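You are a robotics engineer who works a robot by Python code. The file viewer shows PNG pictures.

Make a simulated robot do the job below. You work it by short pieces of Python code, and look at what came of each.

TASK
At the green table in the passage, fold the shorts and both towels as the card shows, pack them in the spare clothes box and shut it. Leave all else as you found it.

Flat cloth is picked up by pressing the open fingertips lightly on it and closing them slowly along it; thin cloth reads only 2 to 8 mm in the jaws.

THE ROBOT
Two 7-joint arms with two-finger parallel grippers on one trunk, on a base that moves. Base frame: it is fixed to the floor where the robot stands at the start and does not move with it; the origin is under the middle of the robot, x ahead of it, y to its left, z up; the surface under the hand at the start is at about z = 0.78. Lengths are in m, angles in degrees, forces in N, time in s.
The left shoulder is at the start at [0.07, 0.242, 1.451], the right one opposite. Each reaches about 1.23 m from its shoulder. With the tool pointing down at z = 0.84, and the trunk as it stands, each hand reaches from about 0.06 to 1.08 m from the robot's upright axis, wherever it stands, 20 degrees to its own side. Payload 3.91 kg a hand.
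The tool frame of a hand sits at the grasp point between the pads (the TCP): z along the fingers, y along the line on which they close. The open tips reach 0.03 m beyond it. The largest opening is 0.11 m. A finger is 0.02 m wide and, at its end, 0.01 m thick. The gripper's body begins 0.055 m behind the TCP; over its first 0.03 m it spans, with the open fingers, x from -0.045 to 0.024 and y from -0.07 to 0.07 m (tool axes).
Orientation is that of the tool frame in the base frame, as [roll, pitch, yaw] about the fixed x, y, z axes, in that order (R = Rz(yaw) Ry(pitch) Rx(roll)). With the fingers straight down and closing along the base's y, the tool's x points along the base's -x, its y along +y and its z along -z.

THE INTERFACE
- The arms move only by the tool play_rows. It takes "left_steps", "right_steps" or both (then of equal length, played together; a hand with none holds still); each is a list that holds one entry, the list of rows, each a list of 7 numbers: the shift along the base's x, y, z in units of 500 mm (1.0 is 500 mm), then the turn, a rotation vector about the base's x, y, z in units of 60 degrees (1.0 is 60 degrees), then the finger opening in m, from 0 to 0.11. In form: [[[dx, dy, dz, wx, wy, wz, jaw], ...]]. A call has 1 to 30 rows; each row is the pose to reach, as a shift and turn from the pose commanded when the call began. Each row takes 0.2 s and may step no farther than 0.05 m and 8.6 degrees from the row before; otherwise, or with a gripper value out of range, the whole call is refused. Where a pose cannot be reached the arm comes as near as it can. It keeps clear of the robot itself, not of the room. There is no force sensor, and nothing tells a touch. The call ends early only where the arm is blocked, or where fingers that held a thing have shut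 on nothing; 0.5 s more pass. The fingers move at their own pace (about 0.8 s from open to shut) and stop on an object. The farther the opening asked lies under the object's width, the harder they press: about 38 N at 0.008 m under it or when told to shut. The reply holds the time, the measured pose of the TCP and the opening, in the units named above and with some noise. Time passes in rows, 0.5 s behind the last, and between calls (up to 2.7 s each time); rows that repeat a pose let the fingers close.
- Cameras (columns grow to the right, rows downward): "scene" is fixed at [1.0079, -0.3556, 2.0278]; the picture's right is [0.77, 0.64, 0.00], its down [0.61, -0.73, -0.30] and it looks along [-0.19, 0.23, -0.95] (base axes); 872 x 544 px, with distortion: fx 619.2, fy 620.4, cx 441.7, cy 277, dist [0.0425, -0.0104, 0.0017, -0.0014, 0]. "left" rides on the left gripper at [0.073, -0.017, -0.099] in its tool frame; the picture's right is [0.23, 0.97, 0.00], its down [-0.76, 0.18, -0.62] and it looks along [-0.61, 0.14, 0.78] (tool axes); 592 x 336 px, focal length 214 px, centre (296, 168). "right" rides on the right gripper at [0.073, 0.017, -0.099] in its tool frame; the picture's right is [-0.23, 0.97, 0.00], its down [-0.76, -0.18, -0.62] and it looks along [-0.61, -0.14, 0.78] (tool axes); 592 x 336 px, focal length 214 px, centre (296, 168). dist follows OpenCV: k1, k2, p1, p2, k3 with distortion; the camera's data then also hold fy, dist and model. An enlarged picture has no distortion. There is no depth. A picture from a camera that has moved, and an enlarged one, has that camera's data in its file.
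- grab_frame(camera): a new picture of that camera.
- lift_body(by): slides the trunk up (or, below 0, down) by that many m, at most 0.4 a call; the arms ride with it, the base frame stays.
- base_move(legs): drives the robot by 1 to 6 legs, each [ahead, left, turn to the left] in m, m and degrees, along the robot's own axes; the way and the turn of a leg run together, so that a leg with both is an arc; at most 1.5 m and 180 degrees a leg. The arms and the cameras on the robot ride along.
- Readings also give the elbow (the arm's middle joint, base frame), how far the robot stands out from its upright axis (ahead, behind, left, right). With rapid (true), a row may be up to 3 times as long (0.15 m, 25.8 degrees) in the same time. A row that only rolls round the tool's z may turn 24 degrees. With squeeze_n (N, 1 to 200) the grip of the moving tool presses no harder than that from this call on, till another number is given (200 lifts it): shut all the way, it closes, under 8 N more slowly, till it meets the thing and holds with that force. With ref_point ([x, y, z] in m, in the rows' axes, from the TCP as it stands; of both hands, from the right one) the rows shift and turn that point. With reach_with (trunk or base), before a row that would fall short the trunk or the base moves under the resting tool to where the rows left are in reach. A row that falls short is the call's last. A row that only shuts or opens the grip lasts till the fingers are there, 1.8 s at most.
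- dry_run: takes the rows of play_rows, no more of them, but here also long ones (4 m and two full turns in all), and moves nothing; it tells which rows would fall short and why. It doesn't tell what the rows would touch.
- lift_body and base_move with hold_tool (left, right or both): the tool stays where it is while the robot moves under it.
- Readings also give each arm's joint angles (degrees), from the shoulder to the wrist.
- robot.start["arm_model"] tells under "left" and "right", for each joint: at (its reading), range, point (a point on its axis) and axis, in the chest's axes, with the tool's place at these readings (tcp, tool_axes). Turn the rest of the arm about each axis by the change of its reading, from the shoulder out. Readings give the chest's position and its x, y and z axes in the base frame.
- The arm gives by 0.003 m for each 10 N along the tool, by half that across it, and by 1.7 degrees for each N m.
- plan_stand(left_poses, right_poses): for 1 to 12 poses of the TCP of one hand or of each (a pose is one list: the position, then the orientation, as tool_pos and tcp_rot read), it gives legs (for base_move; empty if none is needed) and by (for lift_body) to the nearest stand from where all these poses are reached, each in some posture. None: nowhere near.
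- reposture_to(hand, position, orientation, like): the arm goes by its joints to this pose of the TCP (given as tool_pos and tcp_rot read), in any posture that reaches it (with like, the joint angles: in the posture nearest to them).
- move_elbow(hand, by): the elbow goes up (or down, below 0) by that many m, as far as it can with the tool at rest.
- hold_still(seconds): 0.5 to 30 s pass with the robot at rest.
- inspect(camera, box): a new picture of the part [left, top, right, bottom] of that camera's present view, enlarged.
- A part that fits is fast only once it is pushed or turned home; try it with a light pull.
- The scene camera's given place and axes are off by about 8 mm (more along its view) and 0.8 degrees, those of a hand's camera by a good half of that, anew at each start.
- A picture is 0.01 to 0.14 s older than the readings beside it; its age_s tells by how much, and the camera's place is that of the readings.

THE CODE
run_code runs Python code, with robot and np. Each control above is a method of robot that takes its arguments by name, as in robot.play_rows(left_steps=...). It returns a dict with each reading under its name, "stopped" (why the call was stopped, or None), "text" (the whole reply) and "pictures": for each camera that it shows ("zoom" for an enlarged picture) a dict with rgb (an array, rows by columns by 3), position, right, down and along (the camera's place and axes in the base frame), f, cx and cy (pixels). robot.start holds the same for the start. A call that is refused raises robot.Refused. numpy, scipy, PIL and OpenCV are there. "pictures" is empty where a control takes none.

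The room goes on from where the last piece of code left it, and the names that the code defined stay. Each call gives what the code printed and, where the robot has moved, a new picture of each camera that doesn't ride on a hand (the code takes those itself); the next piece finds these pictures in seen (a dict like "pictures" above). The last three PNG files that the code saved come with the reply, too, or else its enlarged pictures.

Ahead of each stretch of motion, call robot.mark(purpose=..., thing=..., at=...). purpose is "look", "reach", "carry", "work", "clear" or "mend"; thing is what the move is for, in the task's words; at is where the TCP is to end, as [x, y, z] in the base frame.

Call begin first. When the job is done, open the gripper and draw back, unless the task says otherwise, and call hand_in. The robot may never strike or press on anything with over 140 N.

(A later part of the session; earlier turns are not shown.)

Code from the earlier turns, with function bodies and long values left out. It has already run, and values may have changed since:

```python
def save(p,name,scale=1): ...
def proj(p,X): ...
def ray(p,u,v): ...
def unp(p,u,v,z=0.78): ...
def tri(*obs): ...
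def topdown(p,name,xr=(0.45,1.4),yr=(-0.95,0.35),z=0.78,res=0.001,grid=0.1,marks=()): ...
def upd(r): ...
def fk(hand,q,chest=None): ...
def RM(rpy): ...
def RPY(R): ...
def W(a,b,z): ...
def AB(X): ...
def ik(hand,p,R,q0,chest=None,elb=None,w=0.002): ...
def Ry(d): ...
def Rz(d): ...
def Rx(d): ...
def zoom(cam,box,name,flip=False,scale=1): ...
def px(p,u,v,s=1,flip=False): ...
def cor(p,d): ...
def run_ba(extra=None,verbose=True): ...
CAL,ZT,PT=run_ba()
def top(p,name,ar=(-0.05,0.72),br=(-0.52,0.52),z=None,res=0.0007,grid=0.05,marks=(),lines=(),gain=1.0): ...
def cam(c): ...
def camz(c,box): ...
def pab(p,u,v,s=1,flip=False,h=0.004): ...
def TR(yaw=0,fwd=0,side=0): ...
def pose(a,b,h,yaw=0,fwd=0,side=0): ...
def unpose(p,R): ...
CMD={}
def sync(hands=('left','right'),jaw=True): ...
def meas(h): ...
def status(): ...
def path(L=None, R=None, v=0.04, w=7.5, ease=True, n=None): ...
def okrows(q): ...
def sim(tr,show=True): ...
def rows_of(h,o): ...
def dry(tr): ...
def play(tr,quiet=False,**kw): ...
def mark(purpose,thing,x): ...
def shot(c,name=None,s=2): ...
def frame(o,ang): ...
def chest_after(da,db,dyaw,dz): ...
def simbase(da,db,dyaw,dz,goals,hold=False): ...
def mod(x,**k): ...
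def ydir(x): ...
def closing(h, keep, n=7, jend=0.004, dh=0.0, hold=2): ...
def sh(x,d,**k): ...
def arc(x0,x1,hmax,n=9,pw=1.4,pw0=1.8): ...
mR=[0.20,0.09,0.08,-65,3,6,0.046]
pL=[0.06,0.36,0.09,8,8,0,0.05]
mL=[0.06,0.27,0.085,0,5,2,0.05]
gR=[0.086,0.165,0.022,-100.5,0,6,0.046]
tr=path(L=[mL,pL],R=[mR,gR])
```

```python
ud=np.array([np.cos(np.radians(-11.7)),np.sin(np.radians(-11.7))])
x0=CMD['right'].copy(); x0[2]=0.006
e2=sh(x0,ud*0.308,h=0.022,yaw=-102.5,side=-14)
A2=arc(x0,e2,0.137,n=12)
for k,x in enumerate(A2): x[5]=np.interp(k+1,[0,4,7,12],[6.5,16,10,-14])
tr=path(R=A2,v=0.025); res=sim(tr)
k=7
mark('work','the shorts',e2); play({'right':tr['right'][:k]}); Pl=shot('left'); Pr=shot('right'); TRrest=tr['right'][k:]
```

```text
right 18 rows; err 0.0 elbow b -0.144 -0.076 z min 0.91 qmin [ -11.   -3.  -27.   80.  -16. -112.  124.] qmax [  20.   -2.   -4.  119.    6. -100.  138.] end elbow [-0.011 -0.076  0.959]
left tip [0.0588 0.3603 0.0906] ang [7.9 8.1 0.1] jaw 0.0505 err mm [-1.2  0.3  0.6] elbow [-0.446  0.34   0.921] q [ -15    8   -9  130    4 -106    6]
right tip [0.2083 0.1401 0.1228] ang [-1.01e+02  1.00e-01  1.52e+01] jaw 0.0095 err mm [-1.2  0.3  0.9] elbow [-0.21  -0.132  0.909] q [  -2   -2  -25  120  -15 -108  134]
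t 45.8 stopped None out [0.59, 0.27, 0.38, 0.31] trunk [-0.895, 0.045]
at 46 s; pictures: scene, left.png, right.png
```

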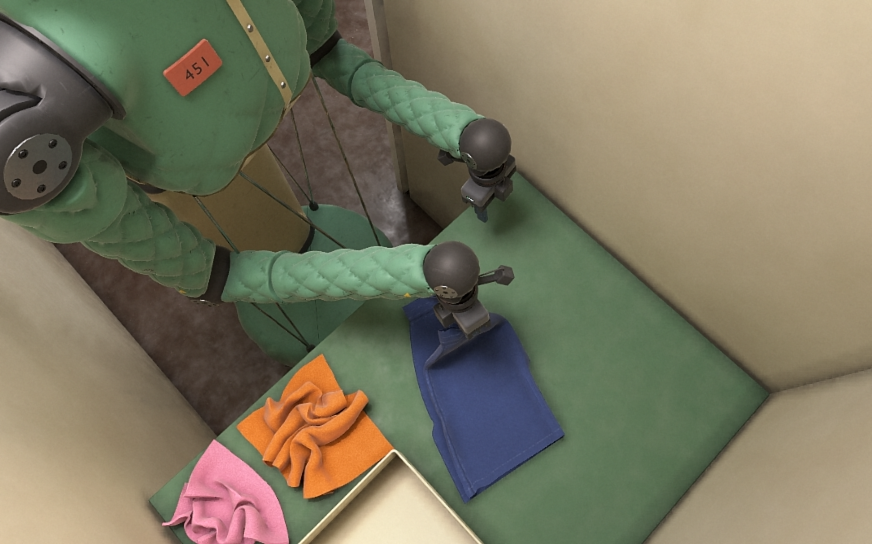

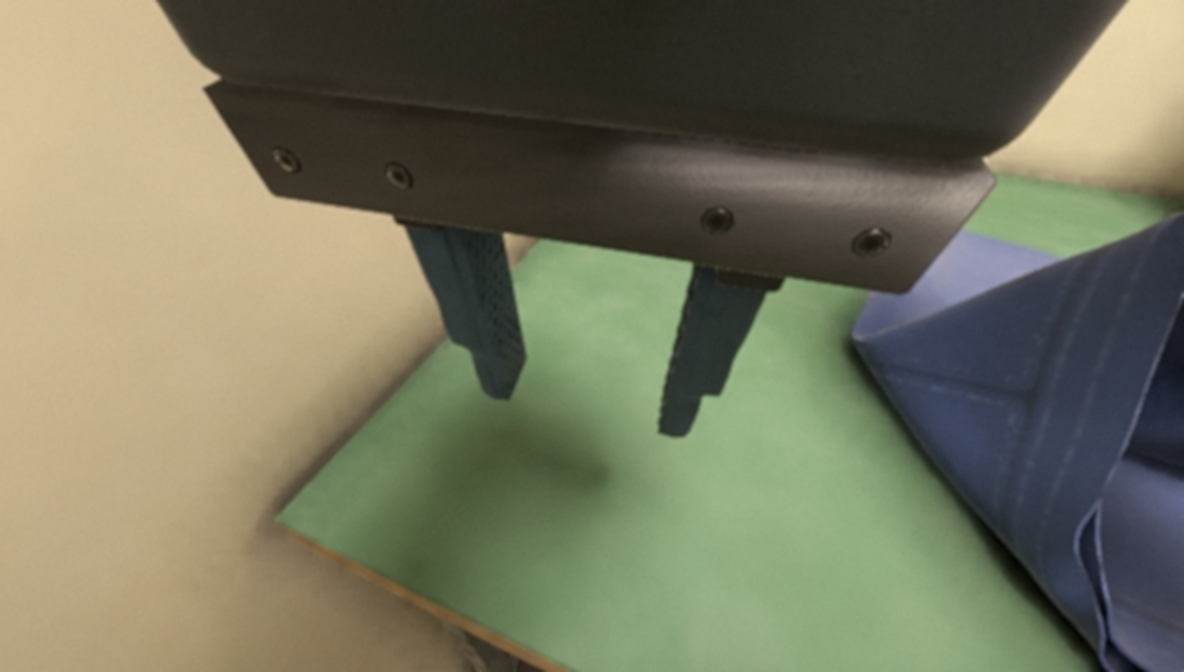

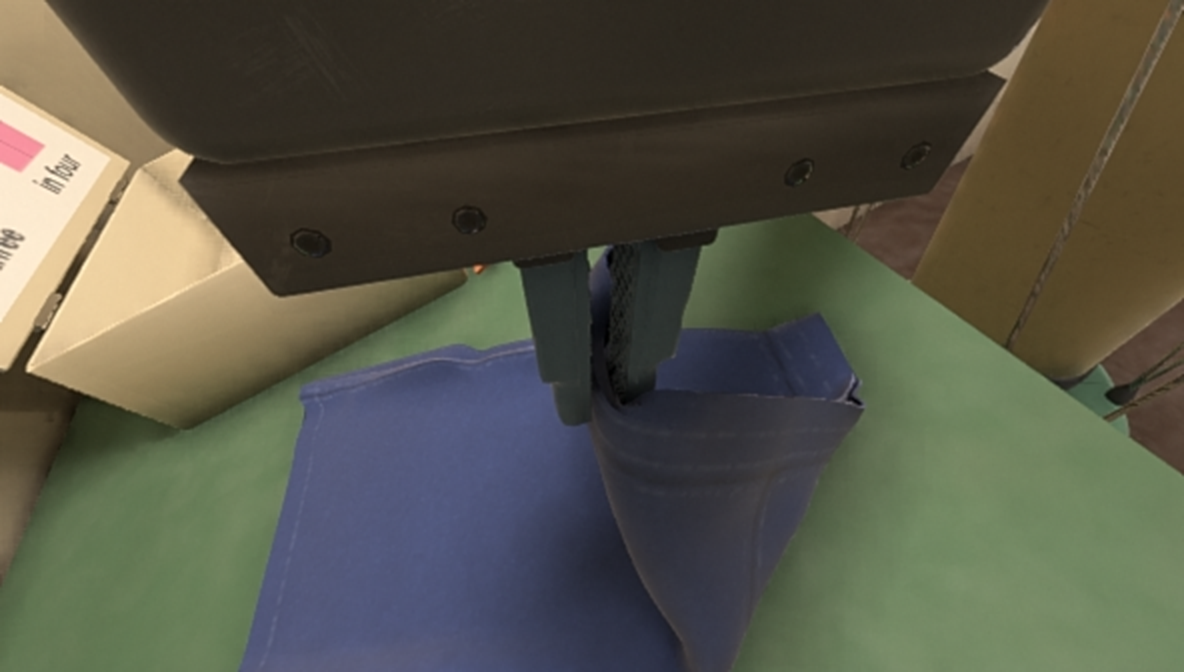

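```python
back=list(tr['right'][:k-1][::-1])
xe=sh(x0,-ud*0.003,h=0.010,side=6.5)
back=np.array(back[:-1]+[sh(back[-1],-ud*0.003,h=max(back[-1][2],0.016)),xe])
rel=np.array([mod(xe,jaw=0.02),mod(xe,jaw=0.034),sh(xe,-ud*0.012,jaw=0.04,h=0.011),sh(xe,-ud*0.026,jaw=0.042,h=0.014),sh(xe,-ud*0.034,jaw=0.042,h=0.03),sh(xe,-ud*0.034,jaw=0.042,h=0.05)])
print(back.round(3)); print(okrows(np.vstack([CMD['right'],back,rel])))
mark('mend','the shorts',rel[-1]); play({'right':np.vstack([back,rel])}); Pl=shot('left'); Pr=shot('right')
```

```text
[[ 1.90000e-01  1.44000e-01  1.08000e-01 -1.01066e+02  0.00000e+00
   1.59650e+01  0.00000e+00]
 [ 1.72000e-01  1.48000e-01  9.10000e-02 -1.00943e+02  0.00000e+00
   1.43660e+01  0.00000e+00]
 [ 1.54000e-01  1.51000e-01  7.30000e-02 -1.00830e+02  0.00000e+00
   1.26960e+01  0.00000e+00]
 [ 1.39000e-01  1.55000e-01  5.40000e-02 -1.00724e+02  0.00000e+00
   1.10990e+01  0.00000e+00]
 [ 1.23000e-01  1.58000e-01  3.40000e-02 -1.00625e+02  0.00000e+00
   9.36000e+00  0.00000e+00]
 [ 1.08000e-01  1.61000e-01  1.60000e-02 -1.00538e+02  0.00000e+00
   7.48800e+00  0.00000e+00]
 [ 1.02000e-01  1.62000e-01  1.00000e-02 -1.00500e+02  0.00000e+00
   6.50000e+00  0.00000e+00]]
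True
left tip [0.0595 0.3599 0.0902] ang [7.9 8.  0.1] jaw 0.0505 err mm [-0.5 -0.1  0.2] elbow [-0.444  0.34   0.921] q [ -14    8   -9  130    4 -106    6]
right tip [0.0675 0.1696 0.0502] ang [-1.007e+02 -1.000e-01  6.400e+00] jaw 0.0427 err mm [-0.9  0.6  0.2] elbow [-0.317 -0.152  0.918] q [ -14   -2  -32  120  -15 -105  141]
t 49.6 stopped None out [0.5, 0.27, 0.38, 0.32] trunk [-0.895, 0.045]
at 50 s; pictures: scene, left.png, right.png
```

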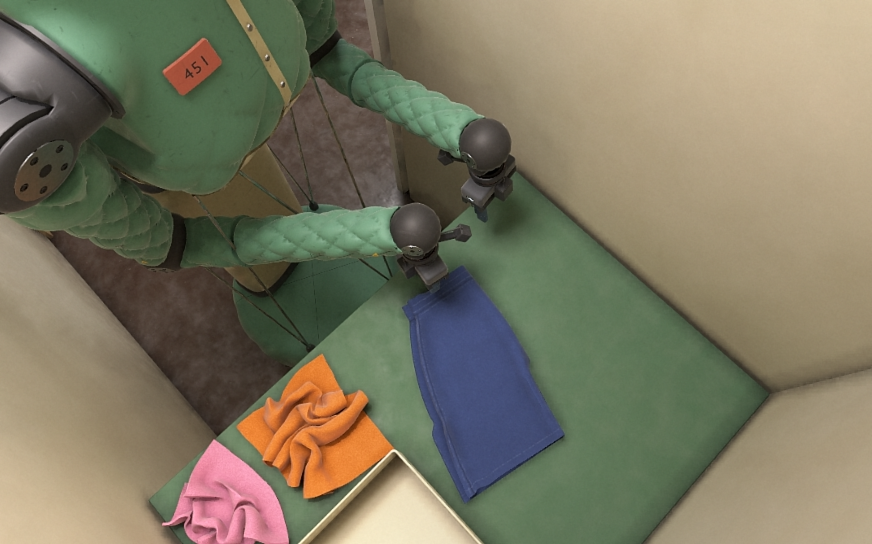

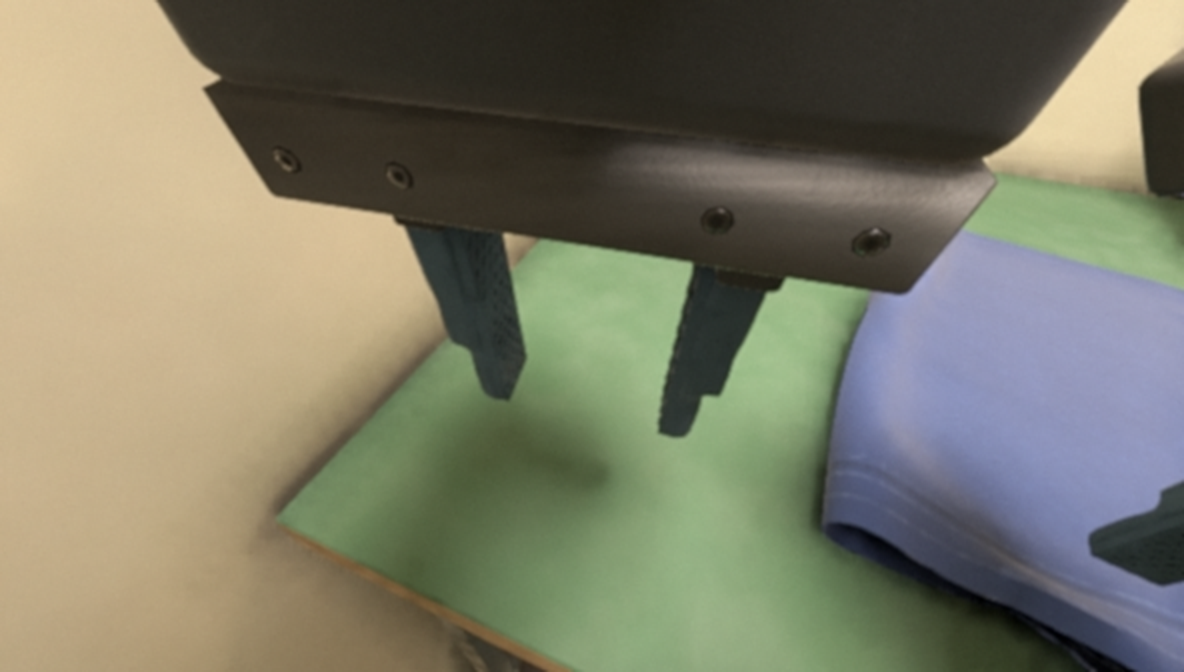

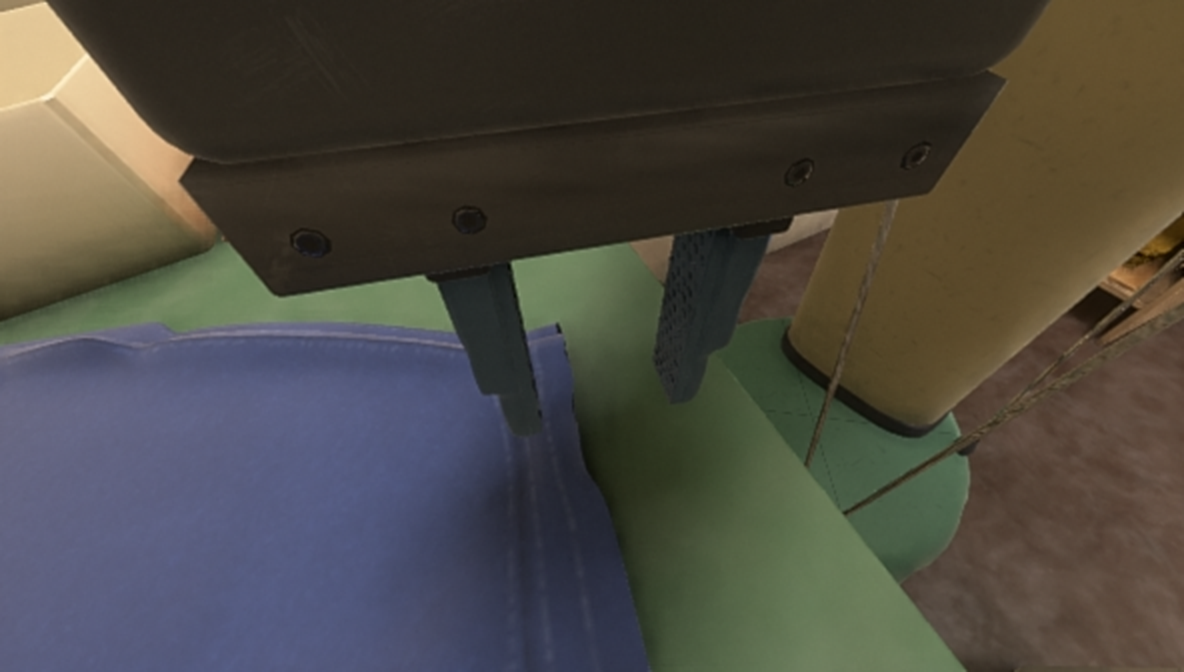

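```python
Zs=camz('scene',[380,240,520,340]); top(Zs,'td.png',ar=(0.0,0.25),br=(0.02,0.32),res=0.0003,grid=0.02,z=ZT+0.008,gain=1.3)
F=frame((0.088,0.2525),-11)
gL=[*F(0.017,-0.008),0.035,-11,0,-11,0.038]; gR=[*F(0.020,-0.144),0.03,-11,0,10,0.047]
tr=path(L=[mod(CMD['left'],db=-0.02,yaw=3,side=-3),gL],R=[mod(gR,yaw=-60,h=0.045,db=0.01),gR]); res=sim(tr); dry(tr)
print(gL,gR)
```

```text
left 13 rows; err 0.0 elbow b 0.32 0.344 z min 0.908 qmin [ -14.    4.  -18.  116.    4. -109.   -3.] qmax [  -7.    7.  -10.  129.   13. -106.    6.] end elbow [-0.373  0.32   0.908]
right 13 rows; err 0.0 elbow b -0.378 -0.163 z min 0.916 qmin [ -13.   -1.  -44.  120.  -13. -105.   77.] qmax [ -1.  27. -31. 124.  22. -92. 138.] end elbow [-0.141 -0.378  0.96 ]
arm-arm min 0.168
every row is in reach
[np.float64(0.10316119015559792), np.float64(0.24140322961101743), 0.035, -11, 0, -11, 0.038] [np.float64(0.08015604833473083), np.float64(0.10732950567600552), 0.03, -11, 0, 10, 0.047]
at 50 s; pictures: scene, td.png
```

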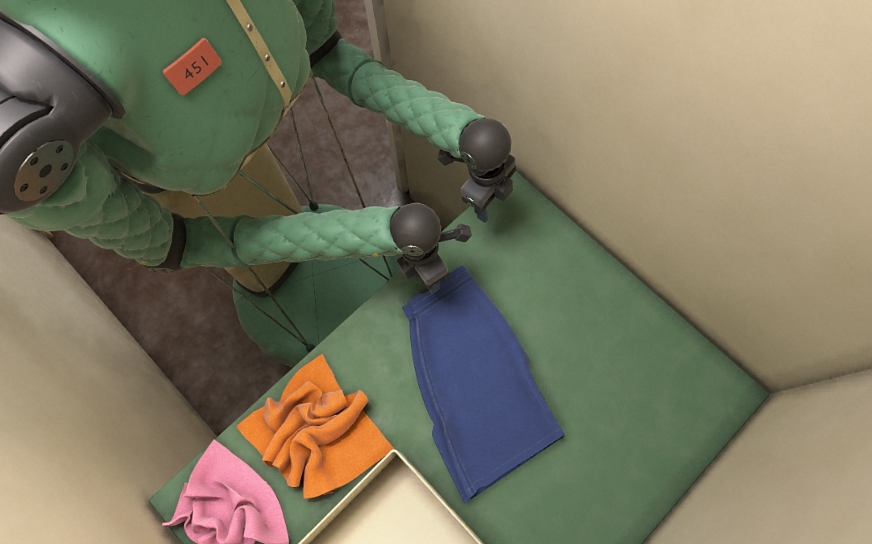

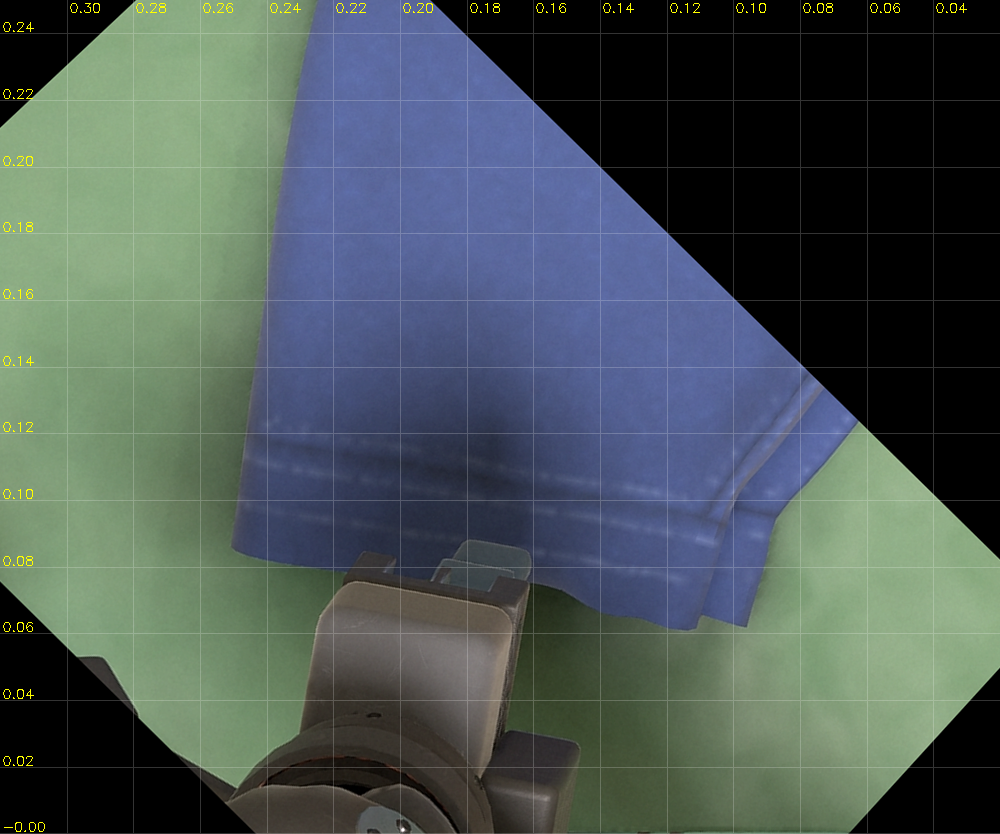

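```python
tr=path(L=[mod(CMD['left'],db=-0.02,yaw=3,side=-3),gL,mod(gL,h=0.0035)],R=[mod(gR,yaw=-60,h=0.045,db=0.01),gR,mod(gR,h=0.004)],v=[0.04,0.04,0.009])
mark('reach','the shorts',mod(gR,h=0.004)); play(tr)
Zl=cor(zoom('left',[200,60,420,190],'zl.png',True,2),CAL['left']); Zr=cor(zoom('right',[170,60,390,190],'zr.png',True,2),CAL['right'])
```

```text
left tip [0.1032 0.2396 0.0055] ang [-11.1  -0.  -11.1] jaw 0.0372 err mm [ 0.1 -1.8  2. ] elbow [-0.383  0.32   0.911] q [  -8    4  -18  114   13 -106   -3]
right tip [0.0801 0.1054 0.0067] ang [-10.9   0.2   9.9] jaw 0.0456 err mm [-0.  -1.9  2.7] elbow [-0.146 -0.382  0.957] q [ -2  27 -45 121  20 -90  77]
t 53.9 stopped None out [0.55, 0.27, 0.35, 0.56] trunk [-0.895, 0.045]
at 54 s; pictures: scene, zl.png, zr.png
```

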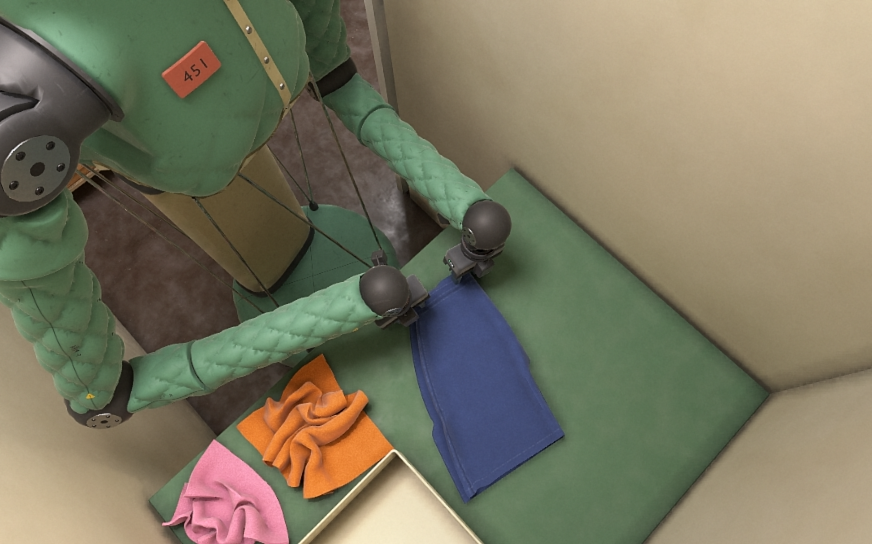

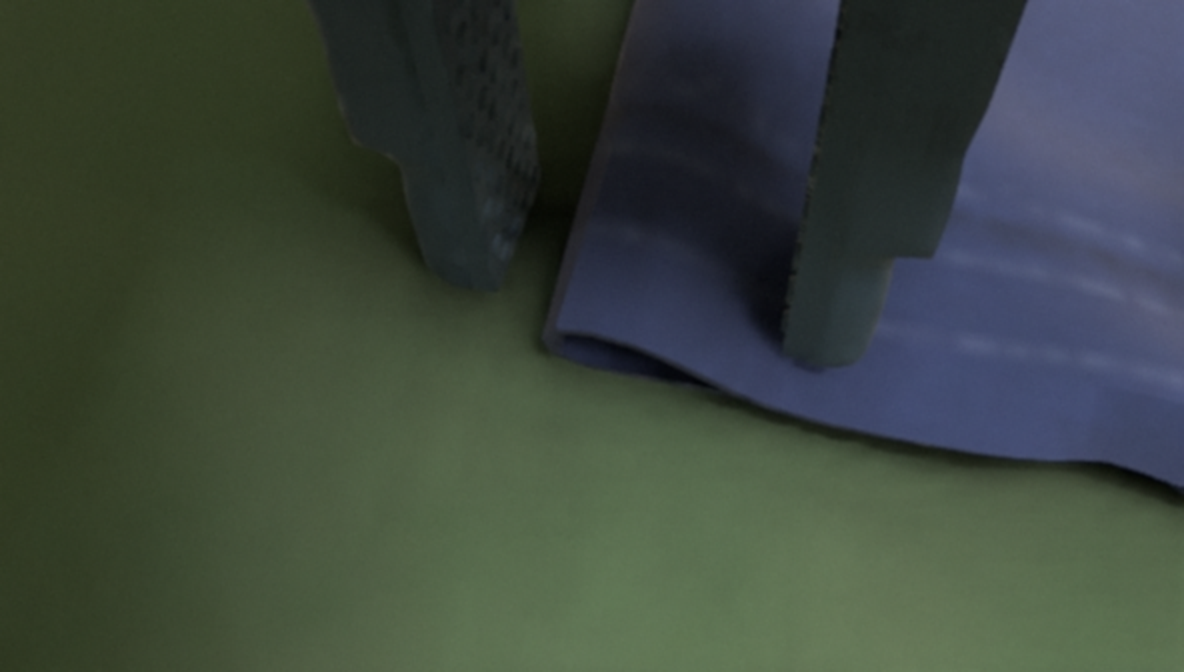

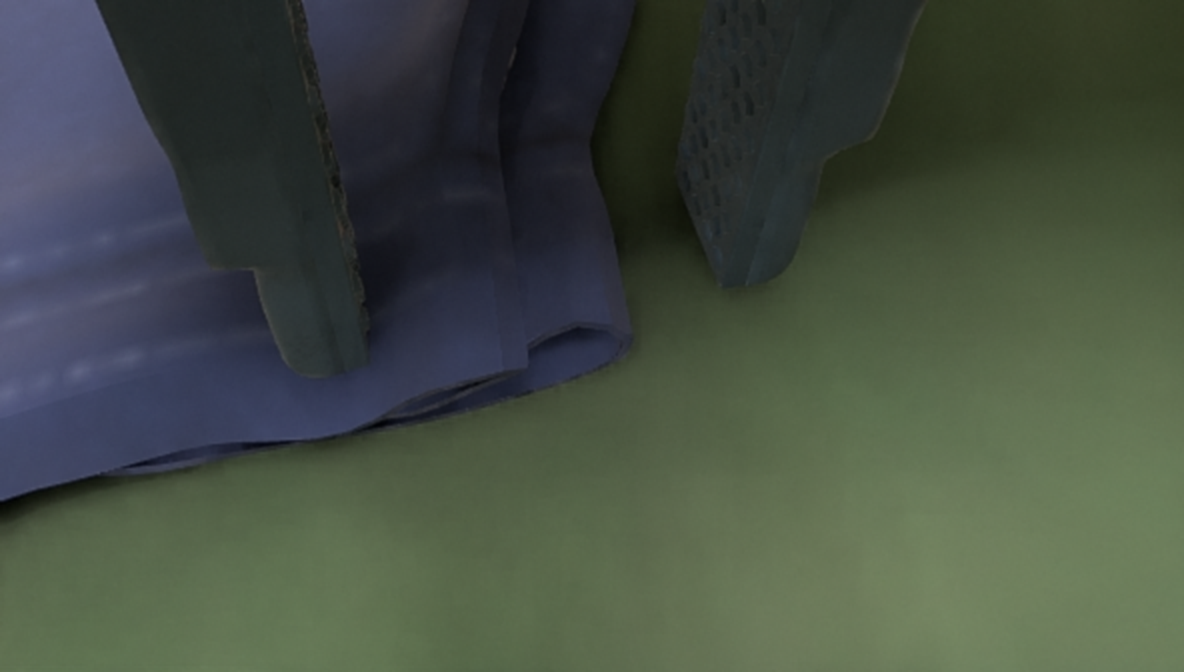

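```python
mark('work','the shorts',CMD['right'])
cl={'left':closing('left',-1,n=8,jend=0.008,dh=-0.0005),'right':closing('right',+1,n=8,jend=0.008,dh=-0.001)}
cl['left'][:,5]=np.linspace(-11,-13,len(cl['left'])); cl['right'][:,5]=np.linspace(10,13,len(cl['right']))
play(cl)
Zl=cor(zoom('left',[200,60,420,190],'zl.png',True,2),CAL['left']); Zr=cor(zoom('right',[170,60,390,190],'zr.png',True,2),CAL['right'])
```

```text
left tip [0.1005 0.2256 0.0052] ang [-11.1  -0.1 -12.8] jaw 0.0082 err mm [ 0.2 -1.1  2.2] elbow [-0.384  0.312  0.911] q [  -9    4  -18  114   14 -106   -3]
right tip [0.0836 0.1247 0.0054] ang [-11.1  -0.   13.2] jaw 0.0066 err mm [-0.3 -1.7  2.4] elbow [-0.144 -0.374  0.954] q [ -1  26 -45 120  20 -87  77]
t 56.1 stopped None out [0.55, 0.27, 0.34, 0.55] trunk [-0.895, 0.045]
at 56 s; pictures: scene, zl.png, zr.png
```

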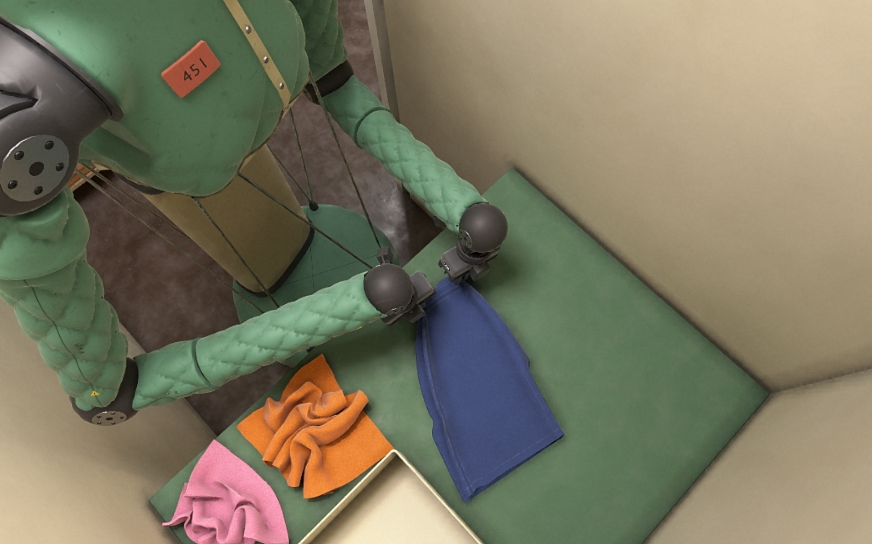

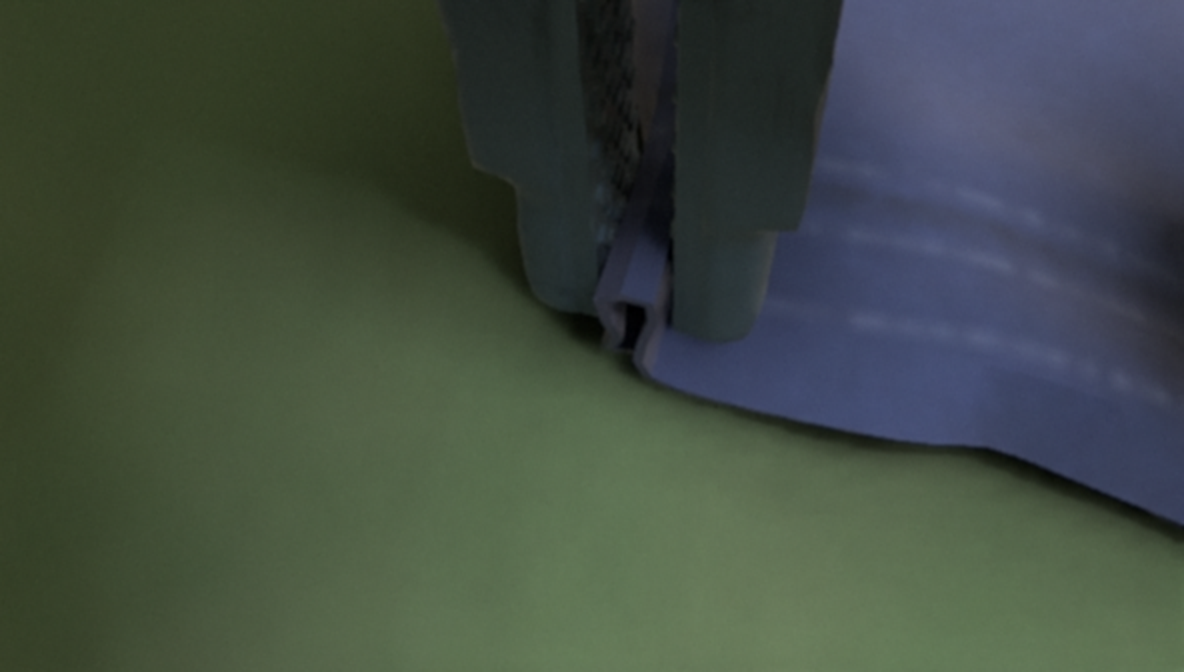

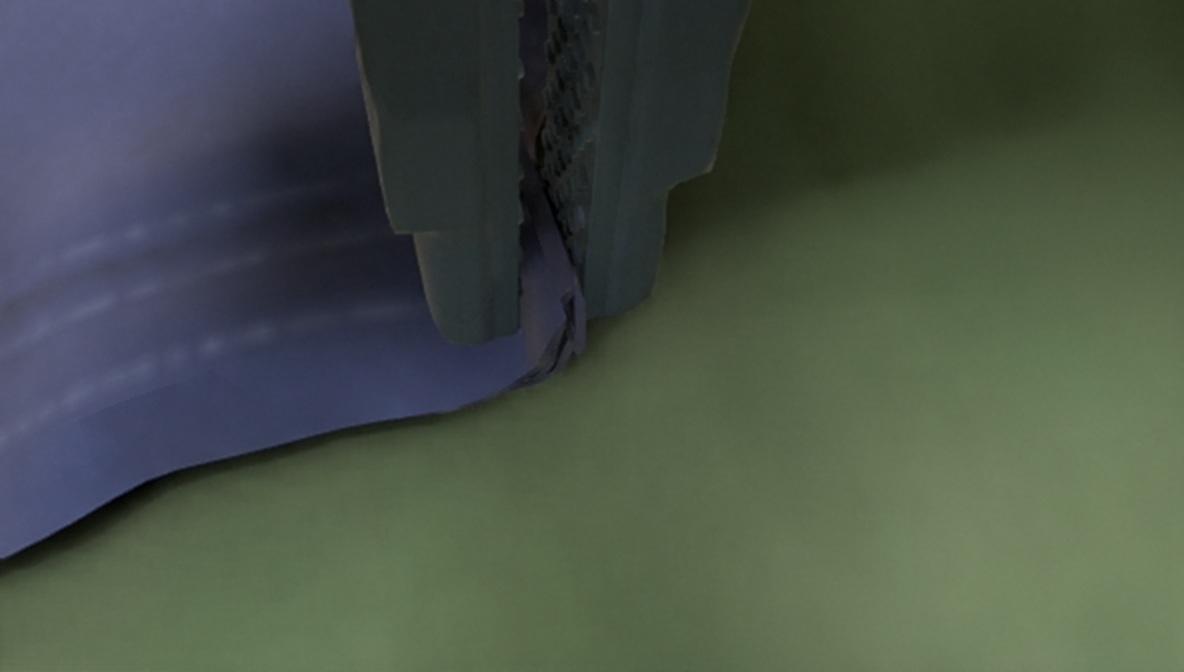

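```python
xL=mod(CMD['left'],h=0.006); xR=mod(CMD['right'],h=0.006)
eL=sh(xL,ud*0.315,h=0.026,fwd=-24); eR=sh(xR,ud*0.315,h=0.026,fwd=-24)
aL=arc(xL,eL,0.145,n=12); aR=arc(xR,eR,0.145,n=12)
for A in (aL,aR):
    for k,x in enumerate(A): x[4]=np.interp(k+1,[0,4,7,12],[0,6,2,-24])
trF=path(L=aL,R=aR,v=0.025); res=sim(trF); dry(trF)
k=6
if min(x[3][3][1] for x in res['right'])>-0.405:
    mark('work','the shorts',eR); play({h:o[:k] for h,o in trF.items()}); Pl=shot('left'); Pr=shot('right')
```

```text
left 19 rows; err 0.0 elbow b 0.282 0.327 z min 0.908 qmin [  -8.  -10.  -24.   54.   14. -115.   -3.] qmax [  35.    3.  -18.  116.   20. -106.    6.] end elbow [0.012 0.282 1.036]
right 19 rows; err 0.0 elbow b -0.371 -0.289 z min 0.955 qmin [ -0.  22. -45.  82.  21. -99.  54.] qmax [ 24.  28. -29. 125.  57. -87.  77.] end elbow [ 0.058 -0.289  1.   ]
arm-arm min 0.141
every row is in reach
left tip [0.1786 0.2107 0.1078] ang [-10.9   5.8 -13. ] jaw 0.0078 err mm [-1.6  0.6  0.1] elbow [-0.298  0.296  0.909] q [   0    0  -18  118   14 -112   -2]
right tip [0.1629 0.1103 0.1084] ang [-10.9   5.9  13.1] jaw 0.0066 err mm [-0.9  0.4  0.6] elbow [-0.079 -0.369  0.965] q [  6  28 -41 126  23 -96  76]
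t 58.8 stopped None out [0.61, 0.27, 0.31, 0.57] trunk [-0.895, 0.045]
at 59 s; pictures: scene, left.png, right.png
```

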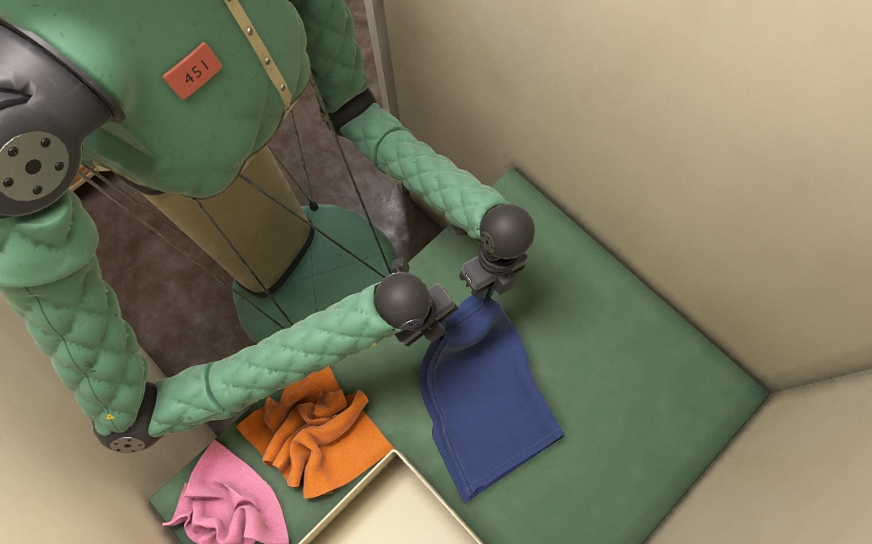

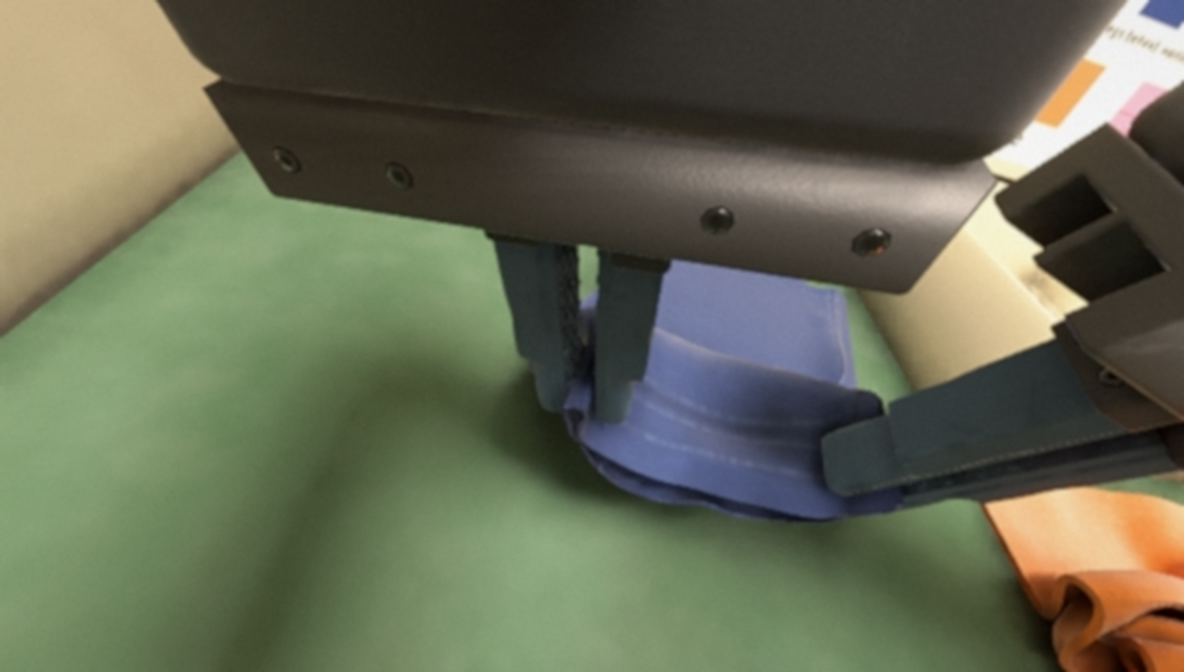

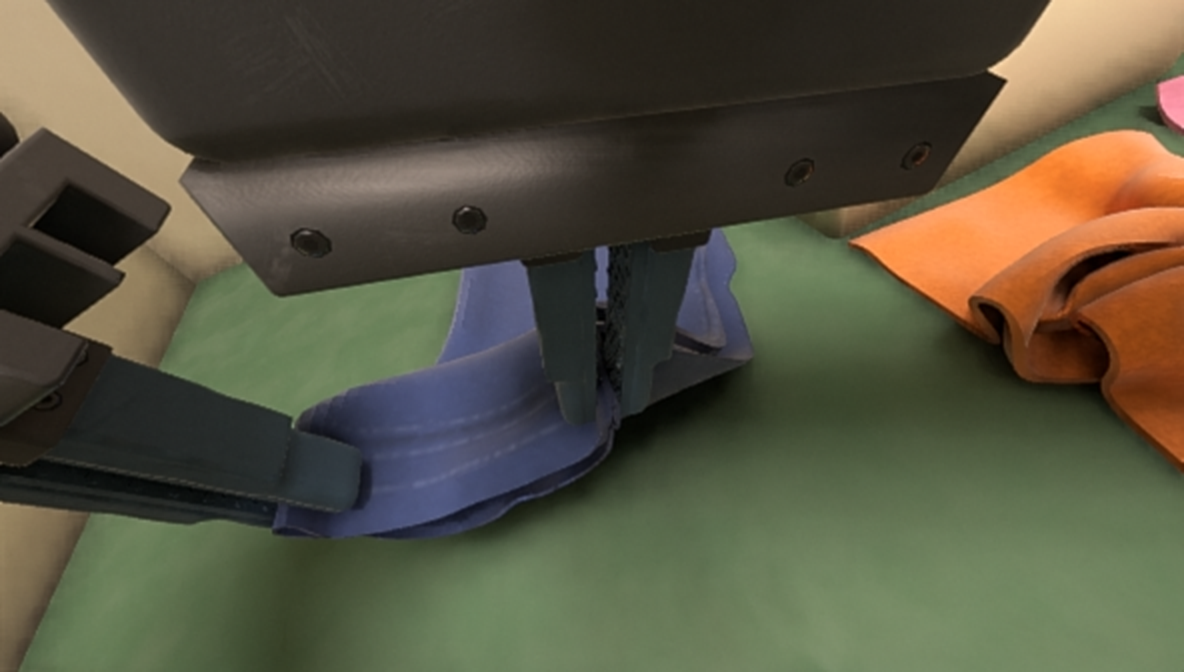

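```python
for fe in (-35,-45,-55):
    eL=sh(xL,ud*0.32,h=0.028,fwd=fe); eR=sh(xR,ud*0.32,h=0.028,fwd=fe)
    aL=arc(xL,eL,0.145,n=12)[4:]; aR=arc(xR,eR,0.145,n=12)[4:]
    for A in (aL,aR):
        for k,x in enumerate(A): x[4]=np.interp(k,[0,2,7],[2,-10,fe])
    t=path(L=aL,R=aR,v=0.025); res=sim(t); print(robot.dry_run(**{h+'_steps':rows_of(h,o[:30]) for h,o in t.items()})['text'])
Zs=cor(zoom('scene',[380,250,580,480],'zs.png',False,1.6),CAL['scene'])
```

```text
left 14 rows; err 0.0 elbow b 0.295 0.439 z min 0.91 qmin [   2.   -6.  -44.   41.   14. -115.   -1.] qmax [  46.   11.  -19.  116.   45. -113.   24.] end elbow [0.075 0.323 1.094]
right 14 rows; err 0.0 elbow b -0.367 -0.264 z min 0.968 qmin [   7.   20.  -40.   74.   26. -106.   53.] qmax [ 26.  28. -26. 125.  63. -96.  75.] end elbow [ 0.077 -0.264  1.004]
arm-arm min 0.141
every row is in reach
left 14 rows; err 0.0 elbow b 0.277 0.439 z min 0.91 qmin [   2.  -12.  -53.   20.   14. -115.   -1.] qmax [  54.   11.  -19.  116.   56. -113.   26.] end elbow [0.123 0.277 1.16 ]
right 14 rows; err 0.0 elbow b -0.367 -0.242 z min 0.968 qmin [   7.   18.  -40.   67.   26. -111.   53.] qmax [ 29.  28. -25. 125.  68. -96.  75.] end elbow [ 0.093 -0.242  1.01 ]
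arm-arm min 0.141
every row is in reach
left 14 rows; err 0.0222 elbow b 0.24 0.444 z min 0.91 qmin [   2.  -15.  -89.    8.   14. -115.   -1.] qmax [  59.   10.  -19.  116.   91. -113.   28.] end elbow [0.137 0.24  1.188]
right 14 rows; err 0.0 elbow b -0.367 -0.227 z min 0.968 qmin [   7.   17.  -40.   58.   26. -115.   53.] qmax [ 32.  28. -24. 125.  75. -96.  75.] end elbow [ 0.114 -0.227  1.023]
arm-arm min 0.141
left hand would fall short: row 14 (row 14: joint 6 at its end (1 is at the shoulder); short by 0.014 m and 4.0 degrees; the last pose is in reach with the trunk moved by -0.1 m; with reach_with the robot looks for a place from which the rows are in reach)
at 59 s; pictures: scene, zs.png
```

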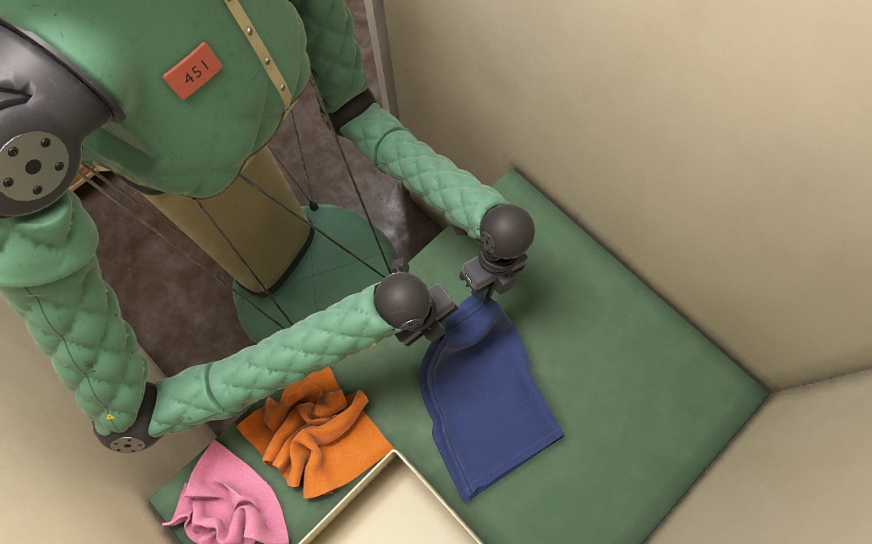

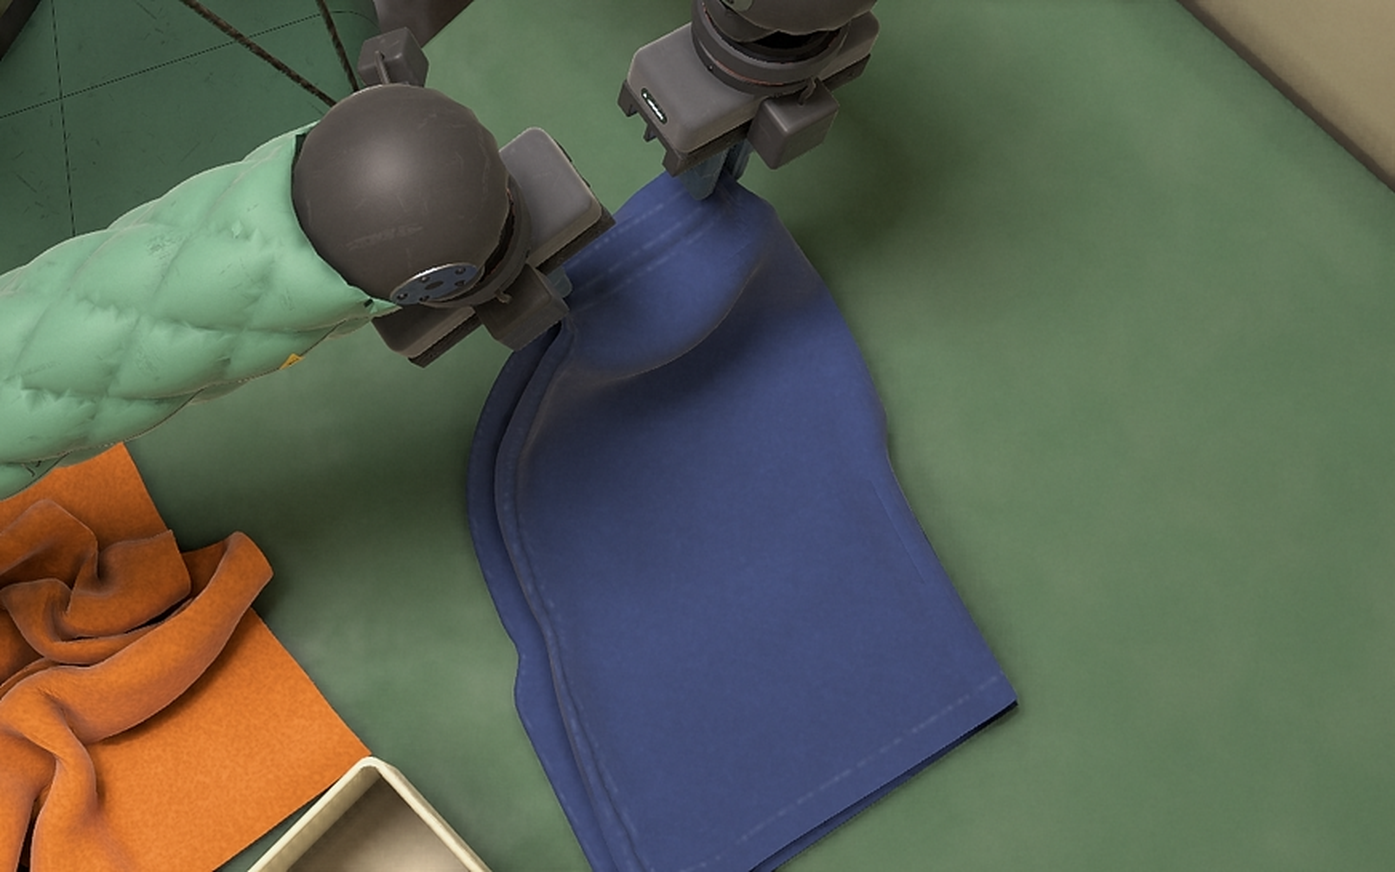

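```python
vd=ydir([0,0,0,-11.7])
eL=sh(xL,ud*0.32+vd*0.004,h=0.03,fwd=-43); eR=sh(xR,ud*0.32-vd*0.004,h=0.03,fwd=-43)
aL=arc(xL,eL,0.14,n=12)[4:]; aR=arc(xR,eR,0.14,n=12)[4:]
for A,s in ((aL,1),(aR,-1)):
    for k,x in enumerate(A):
        x[4]=[3,-1,-7,-15,-24,-33,-39,-43][k]; x[:2]+=s*vd*0.002*(1-k/7)*min(1,k+0.5)
trG=path(L=aL,R=aR,v=0.025); res=sim(trG)
print(np.array([[*o[:3],o[4],x[0][5],x[3][3][1]] for o,x in zip(trG['left'],res['left'])]).round(3))
k=9
if max(x[3][3][1] for x in res['left'])<0.40:
    play({h:o[:k] for h,o in trG.items()}); Pl=shot('left'); Pr=shot('right'); Zs=cor(zoom('scene',[380,280,580,510],'zs.png',False,1.6),CAL['scene'])
```

```text
left 14 rows; err 0.0 elbow b 0.295 0.425 z min 0.91 qmin [   2.   -9.  -56.   26.   14. -115.   -1.] qmax [  53.    8.  -19.  116.   59. -113.   25.] end elbow [0.114 0.302 1.145]
right 14 rows; err 0.0 elbow b -0.368 -0.251 z min 0.968 qmin [   7.   19.  -40.   69.   26. -110.   53.] qmax [ 28.  28. -26. 125.  67. -96.  75.] end elbow [ 0.089 -0.251  1.009]
arm-arm min 0.142
[[ 1.90000e-01  2.09000e-01  1.15000e-01  5.36900e+00 -1.13028e+02
   2.95000e-01]
 [ 2.10000e-01  2.06000e-01  1.26000e-01  4.13200e+00 -1.15000e+02
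   2.98000e-01]
 [ 2.30000e-01  2.03000e-01  1.34000e-01  2.42800e+00 -1.15000e+02
   3.47000e-01]
 [ 2.52000e-01  1.99000e-01  1.40000e-01 -1.81000e-01 -1.15000e+02
   3.86000e-01]
 [ 2.73000e-01  1.95000e-01  1.37000e-01 -3.38300e+00 -1.15000e+02
   4.05000e-01]
 [ 2.92000e-01  1.91000e-01  1.27000e-01 -7.21300e+00 -1.15000e+02
   4.14000e-01]
 [ 3.10000e-01  1.87000e-01  1.16000e-01 -1.15590e+01 -1.15000e+02
   4.22000e-01]
 [ 3.28000e-01  1.84000e-01  1.05000e-01 -1.62960e+01 -1.15000e+02
   4.25000e-01]
 [ 3.44000e-01  1.80000e-01  9.20000e-02 -2.13770e+01 -1.15000e+02
   4.24000e-01]
 [ 3.60000e-01  1.77000e-01  7.90000e-02 -2.67860e+01 -1.15000e+02
   4.16000e-01]
 [ 3.76000e-01  1.74000e-01  6.60000e-02 -3.23590e+01 -1.15000e+02
   4.01000e-01]
 [ 3.91000e-01  1.71000e-01  5.20000e-02 -3.69980e+01 -1.15000e+02
   3.73000e-01]
 [ 4.07000e-01  1.67000e-01  3.70000e-02 -4.11120e+01 -1.14312e+02
   3.33000e-01]
 [ 4.14000e-01  1.66000e-01  3.00000e-02 -4.30000e+01 -1.12983e+02
   3.02000e-01]]
at 59 s; pictures: none, as the robot has not moved
```

```python
aL=arc(xL,eL,0.133,n=12)[4:]; aR=arc(xR,eR,0.133,n=12)[4:]
for A,s in ((aL,1),(aR,-1)):
    for k,x in enumerate(A):
        x[4]=[5,1,-5,-12,-21,-30,-37,-43][k]; x[:2]+=s*vd*0.002*(1-k/7)*min(1,k+0.5)
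trG=path(L=aL,R=aR,v=0.025); res=sim(trG)
np.set_printoptions(suppress=True,linewidth=160)
k=len(trG['left'])-4
print(trG['left'][k-1])
if max(x[3][3][1] for x in res['left'])<0.40:
    play({h:o[:k] for h,o in trG.items()}); Pl=shot('left'); Pr=shot('right'); Zs=cor(zoom('scene',[380,280,580,510],'zs.png',False,1.6),CAL['scene'])
```

```text
left 13 rows; err 0.0 elbow b 0.292 0.406 z min 0.91 qmin [   2.   -9.  -52.   26.   14. -115.   -1.] qmax [  52.    6.  -19.  115.   54. -113.   22.] end elbow [0.112 0.298 1.141]
right 13 rows; err 0.0 elbow b -0.368 -0.252 z min 0.968 qmin [   7.   19.  -40.   69.   25. -110.   53.] qmax [ 28.  28. -26. 125.  67. -96.  75.] end elbow [ 0.089 -0.252  1.01 ]
arm-arm min 0.143
[  0.35663248   0.1777549    0.07898075 -11.         -22.44170657 -13.           0.        ]
at 59 s; pictures: none, as the robot has not moved
```

```python
for A in (aL,aR):
    for k,x in enumerate(A): x[4]=[6,3,-3,-10,-19,-29,-37,-43][k]
trG=path(L=aL,R=aR,v=0.025); res=sim(trG)
k=len(trG['left'])-3
print(trG['left'][k-1])
if max(x[3][3][1] for x in res['left'])<0.40:
    play({h:o[:k] for h,o in trG.items()}); Pl=shot('left'); Pr=shot('right'); Zs=cor(zoom('scene',[380,280,580,510],'zs.png',False,1.6),CAL['scene'])
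```

```text
left 13 rows; err 0.0 elbow b 0.289 0.398 z min 0.91 qmin [   2.   -9.  -52.   26.   14. -115.   -1.] qmax [  52.    4.  -19.  115.   54. -112.   22.] end elbow [0.112 0.298 1.141]
right 13 rows; err 0.0 elbow b -0.369 -0.252 z min 0.968 qmin [   7.   19.  -40.   69.   25. -110.   53.] qmax [ 28.  28. -26. 125.  67. -96.  75.] end elbow [ 0.09  -0.252  1.01 ]
arm-arm min 0.143
[  0.37398218   0.17419079   0.06522836 -11.         -27.46283421 -13.           0.        ]
left tip [0.375  0.1738 0.0644] ang [-11.1 -27.4 -12.9] jaw 0.0077 err mm [ 1.  -0.4 -0.9] elbow [0.01  0.398 1.042] q [  38    4  -46   67   50 -116   23]
right tip [0.356  0.0662 0.0645] ang [-10.8 -27.4  12.9] jaw 0.0066 err mm [ 0.1  0.2 -0.8] elbow [ 0.052 -0.322  1.004] q [  22   25  -31   91   63 -102   62]
t 62.0 stopped None out [0.9, 0.27, 0.35, 0.56] trunk [-0.895, 0.045]
at 62 s; pictures: scene, left.png, right.png, zs.png
```

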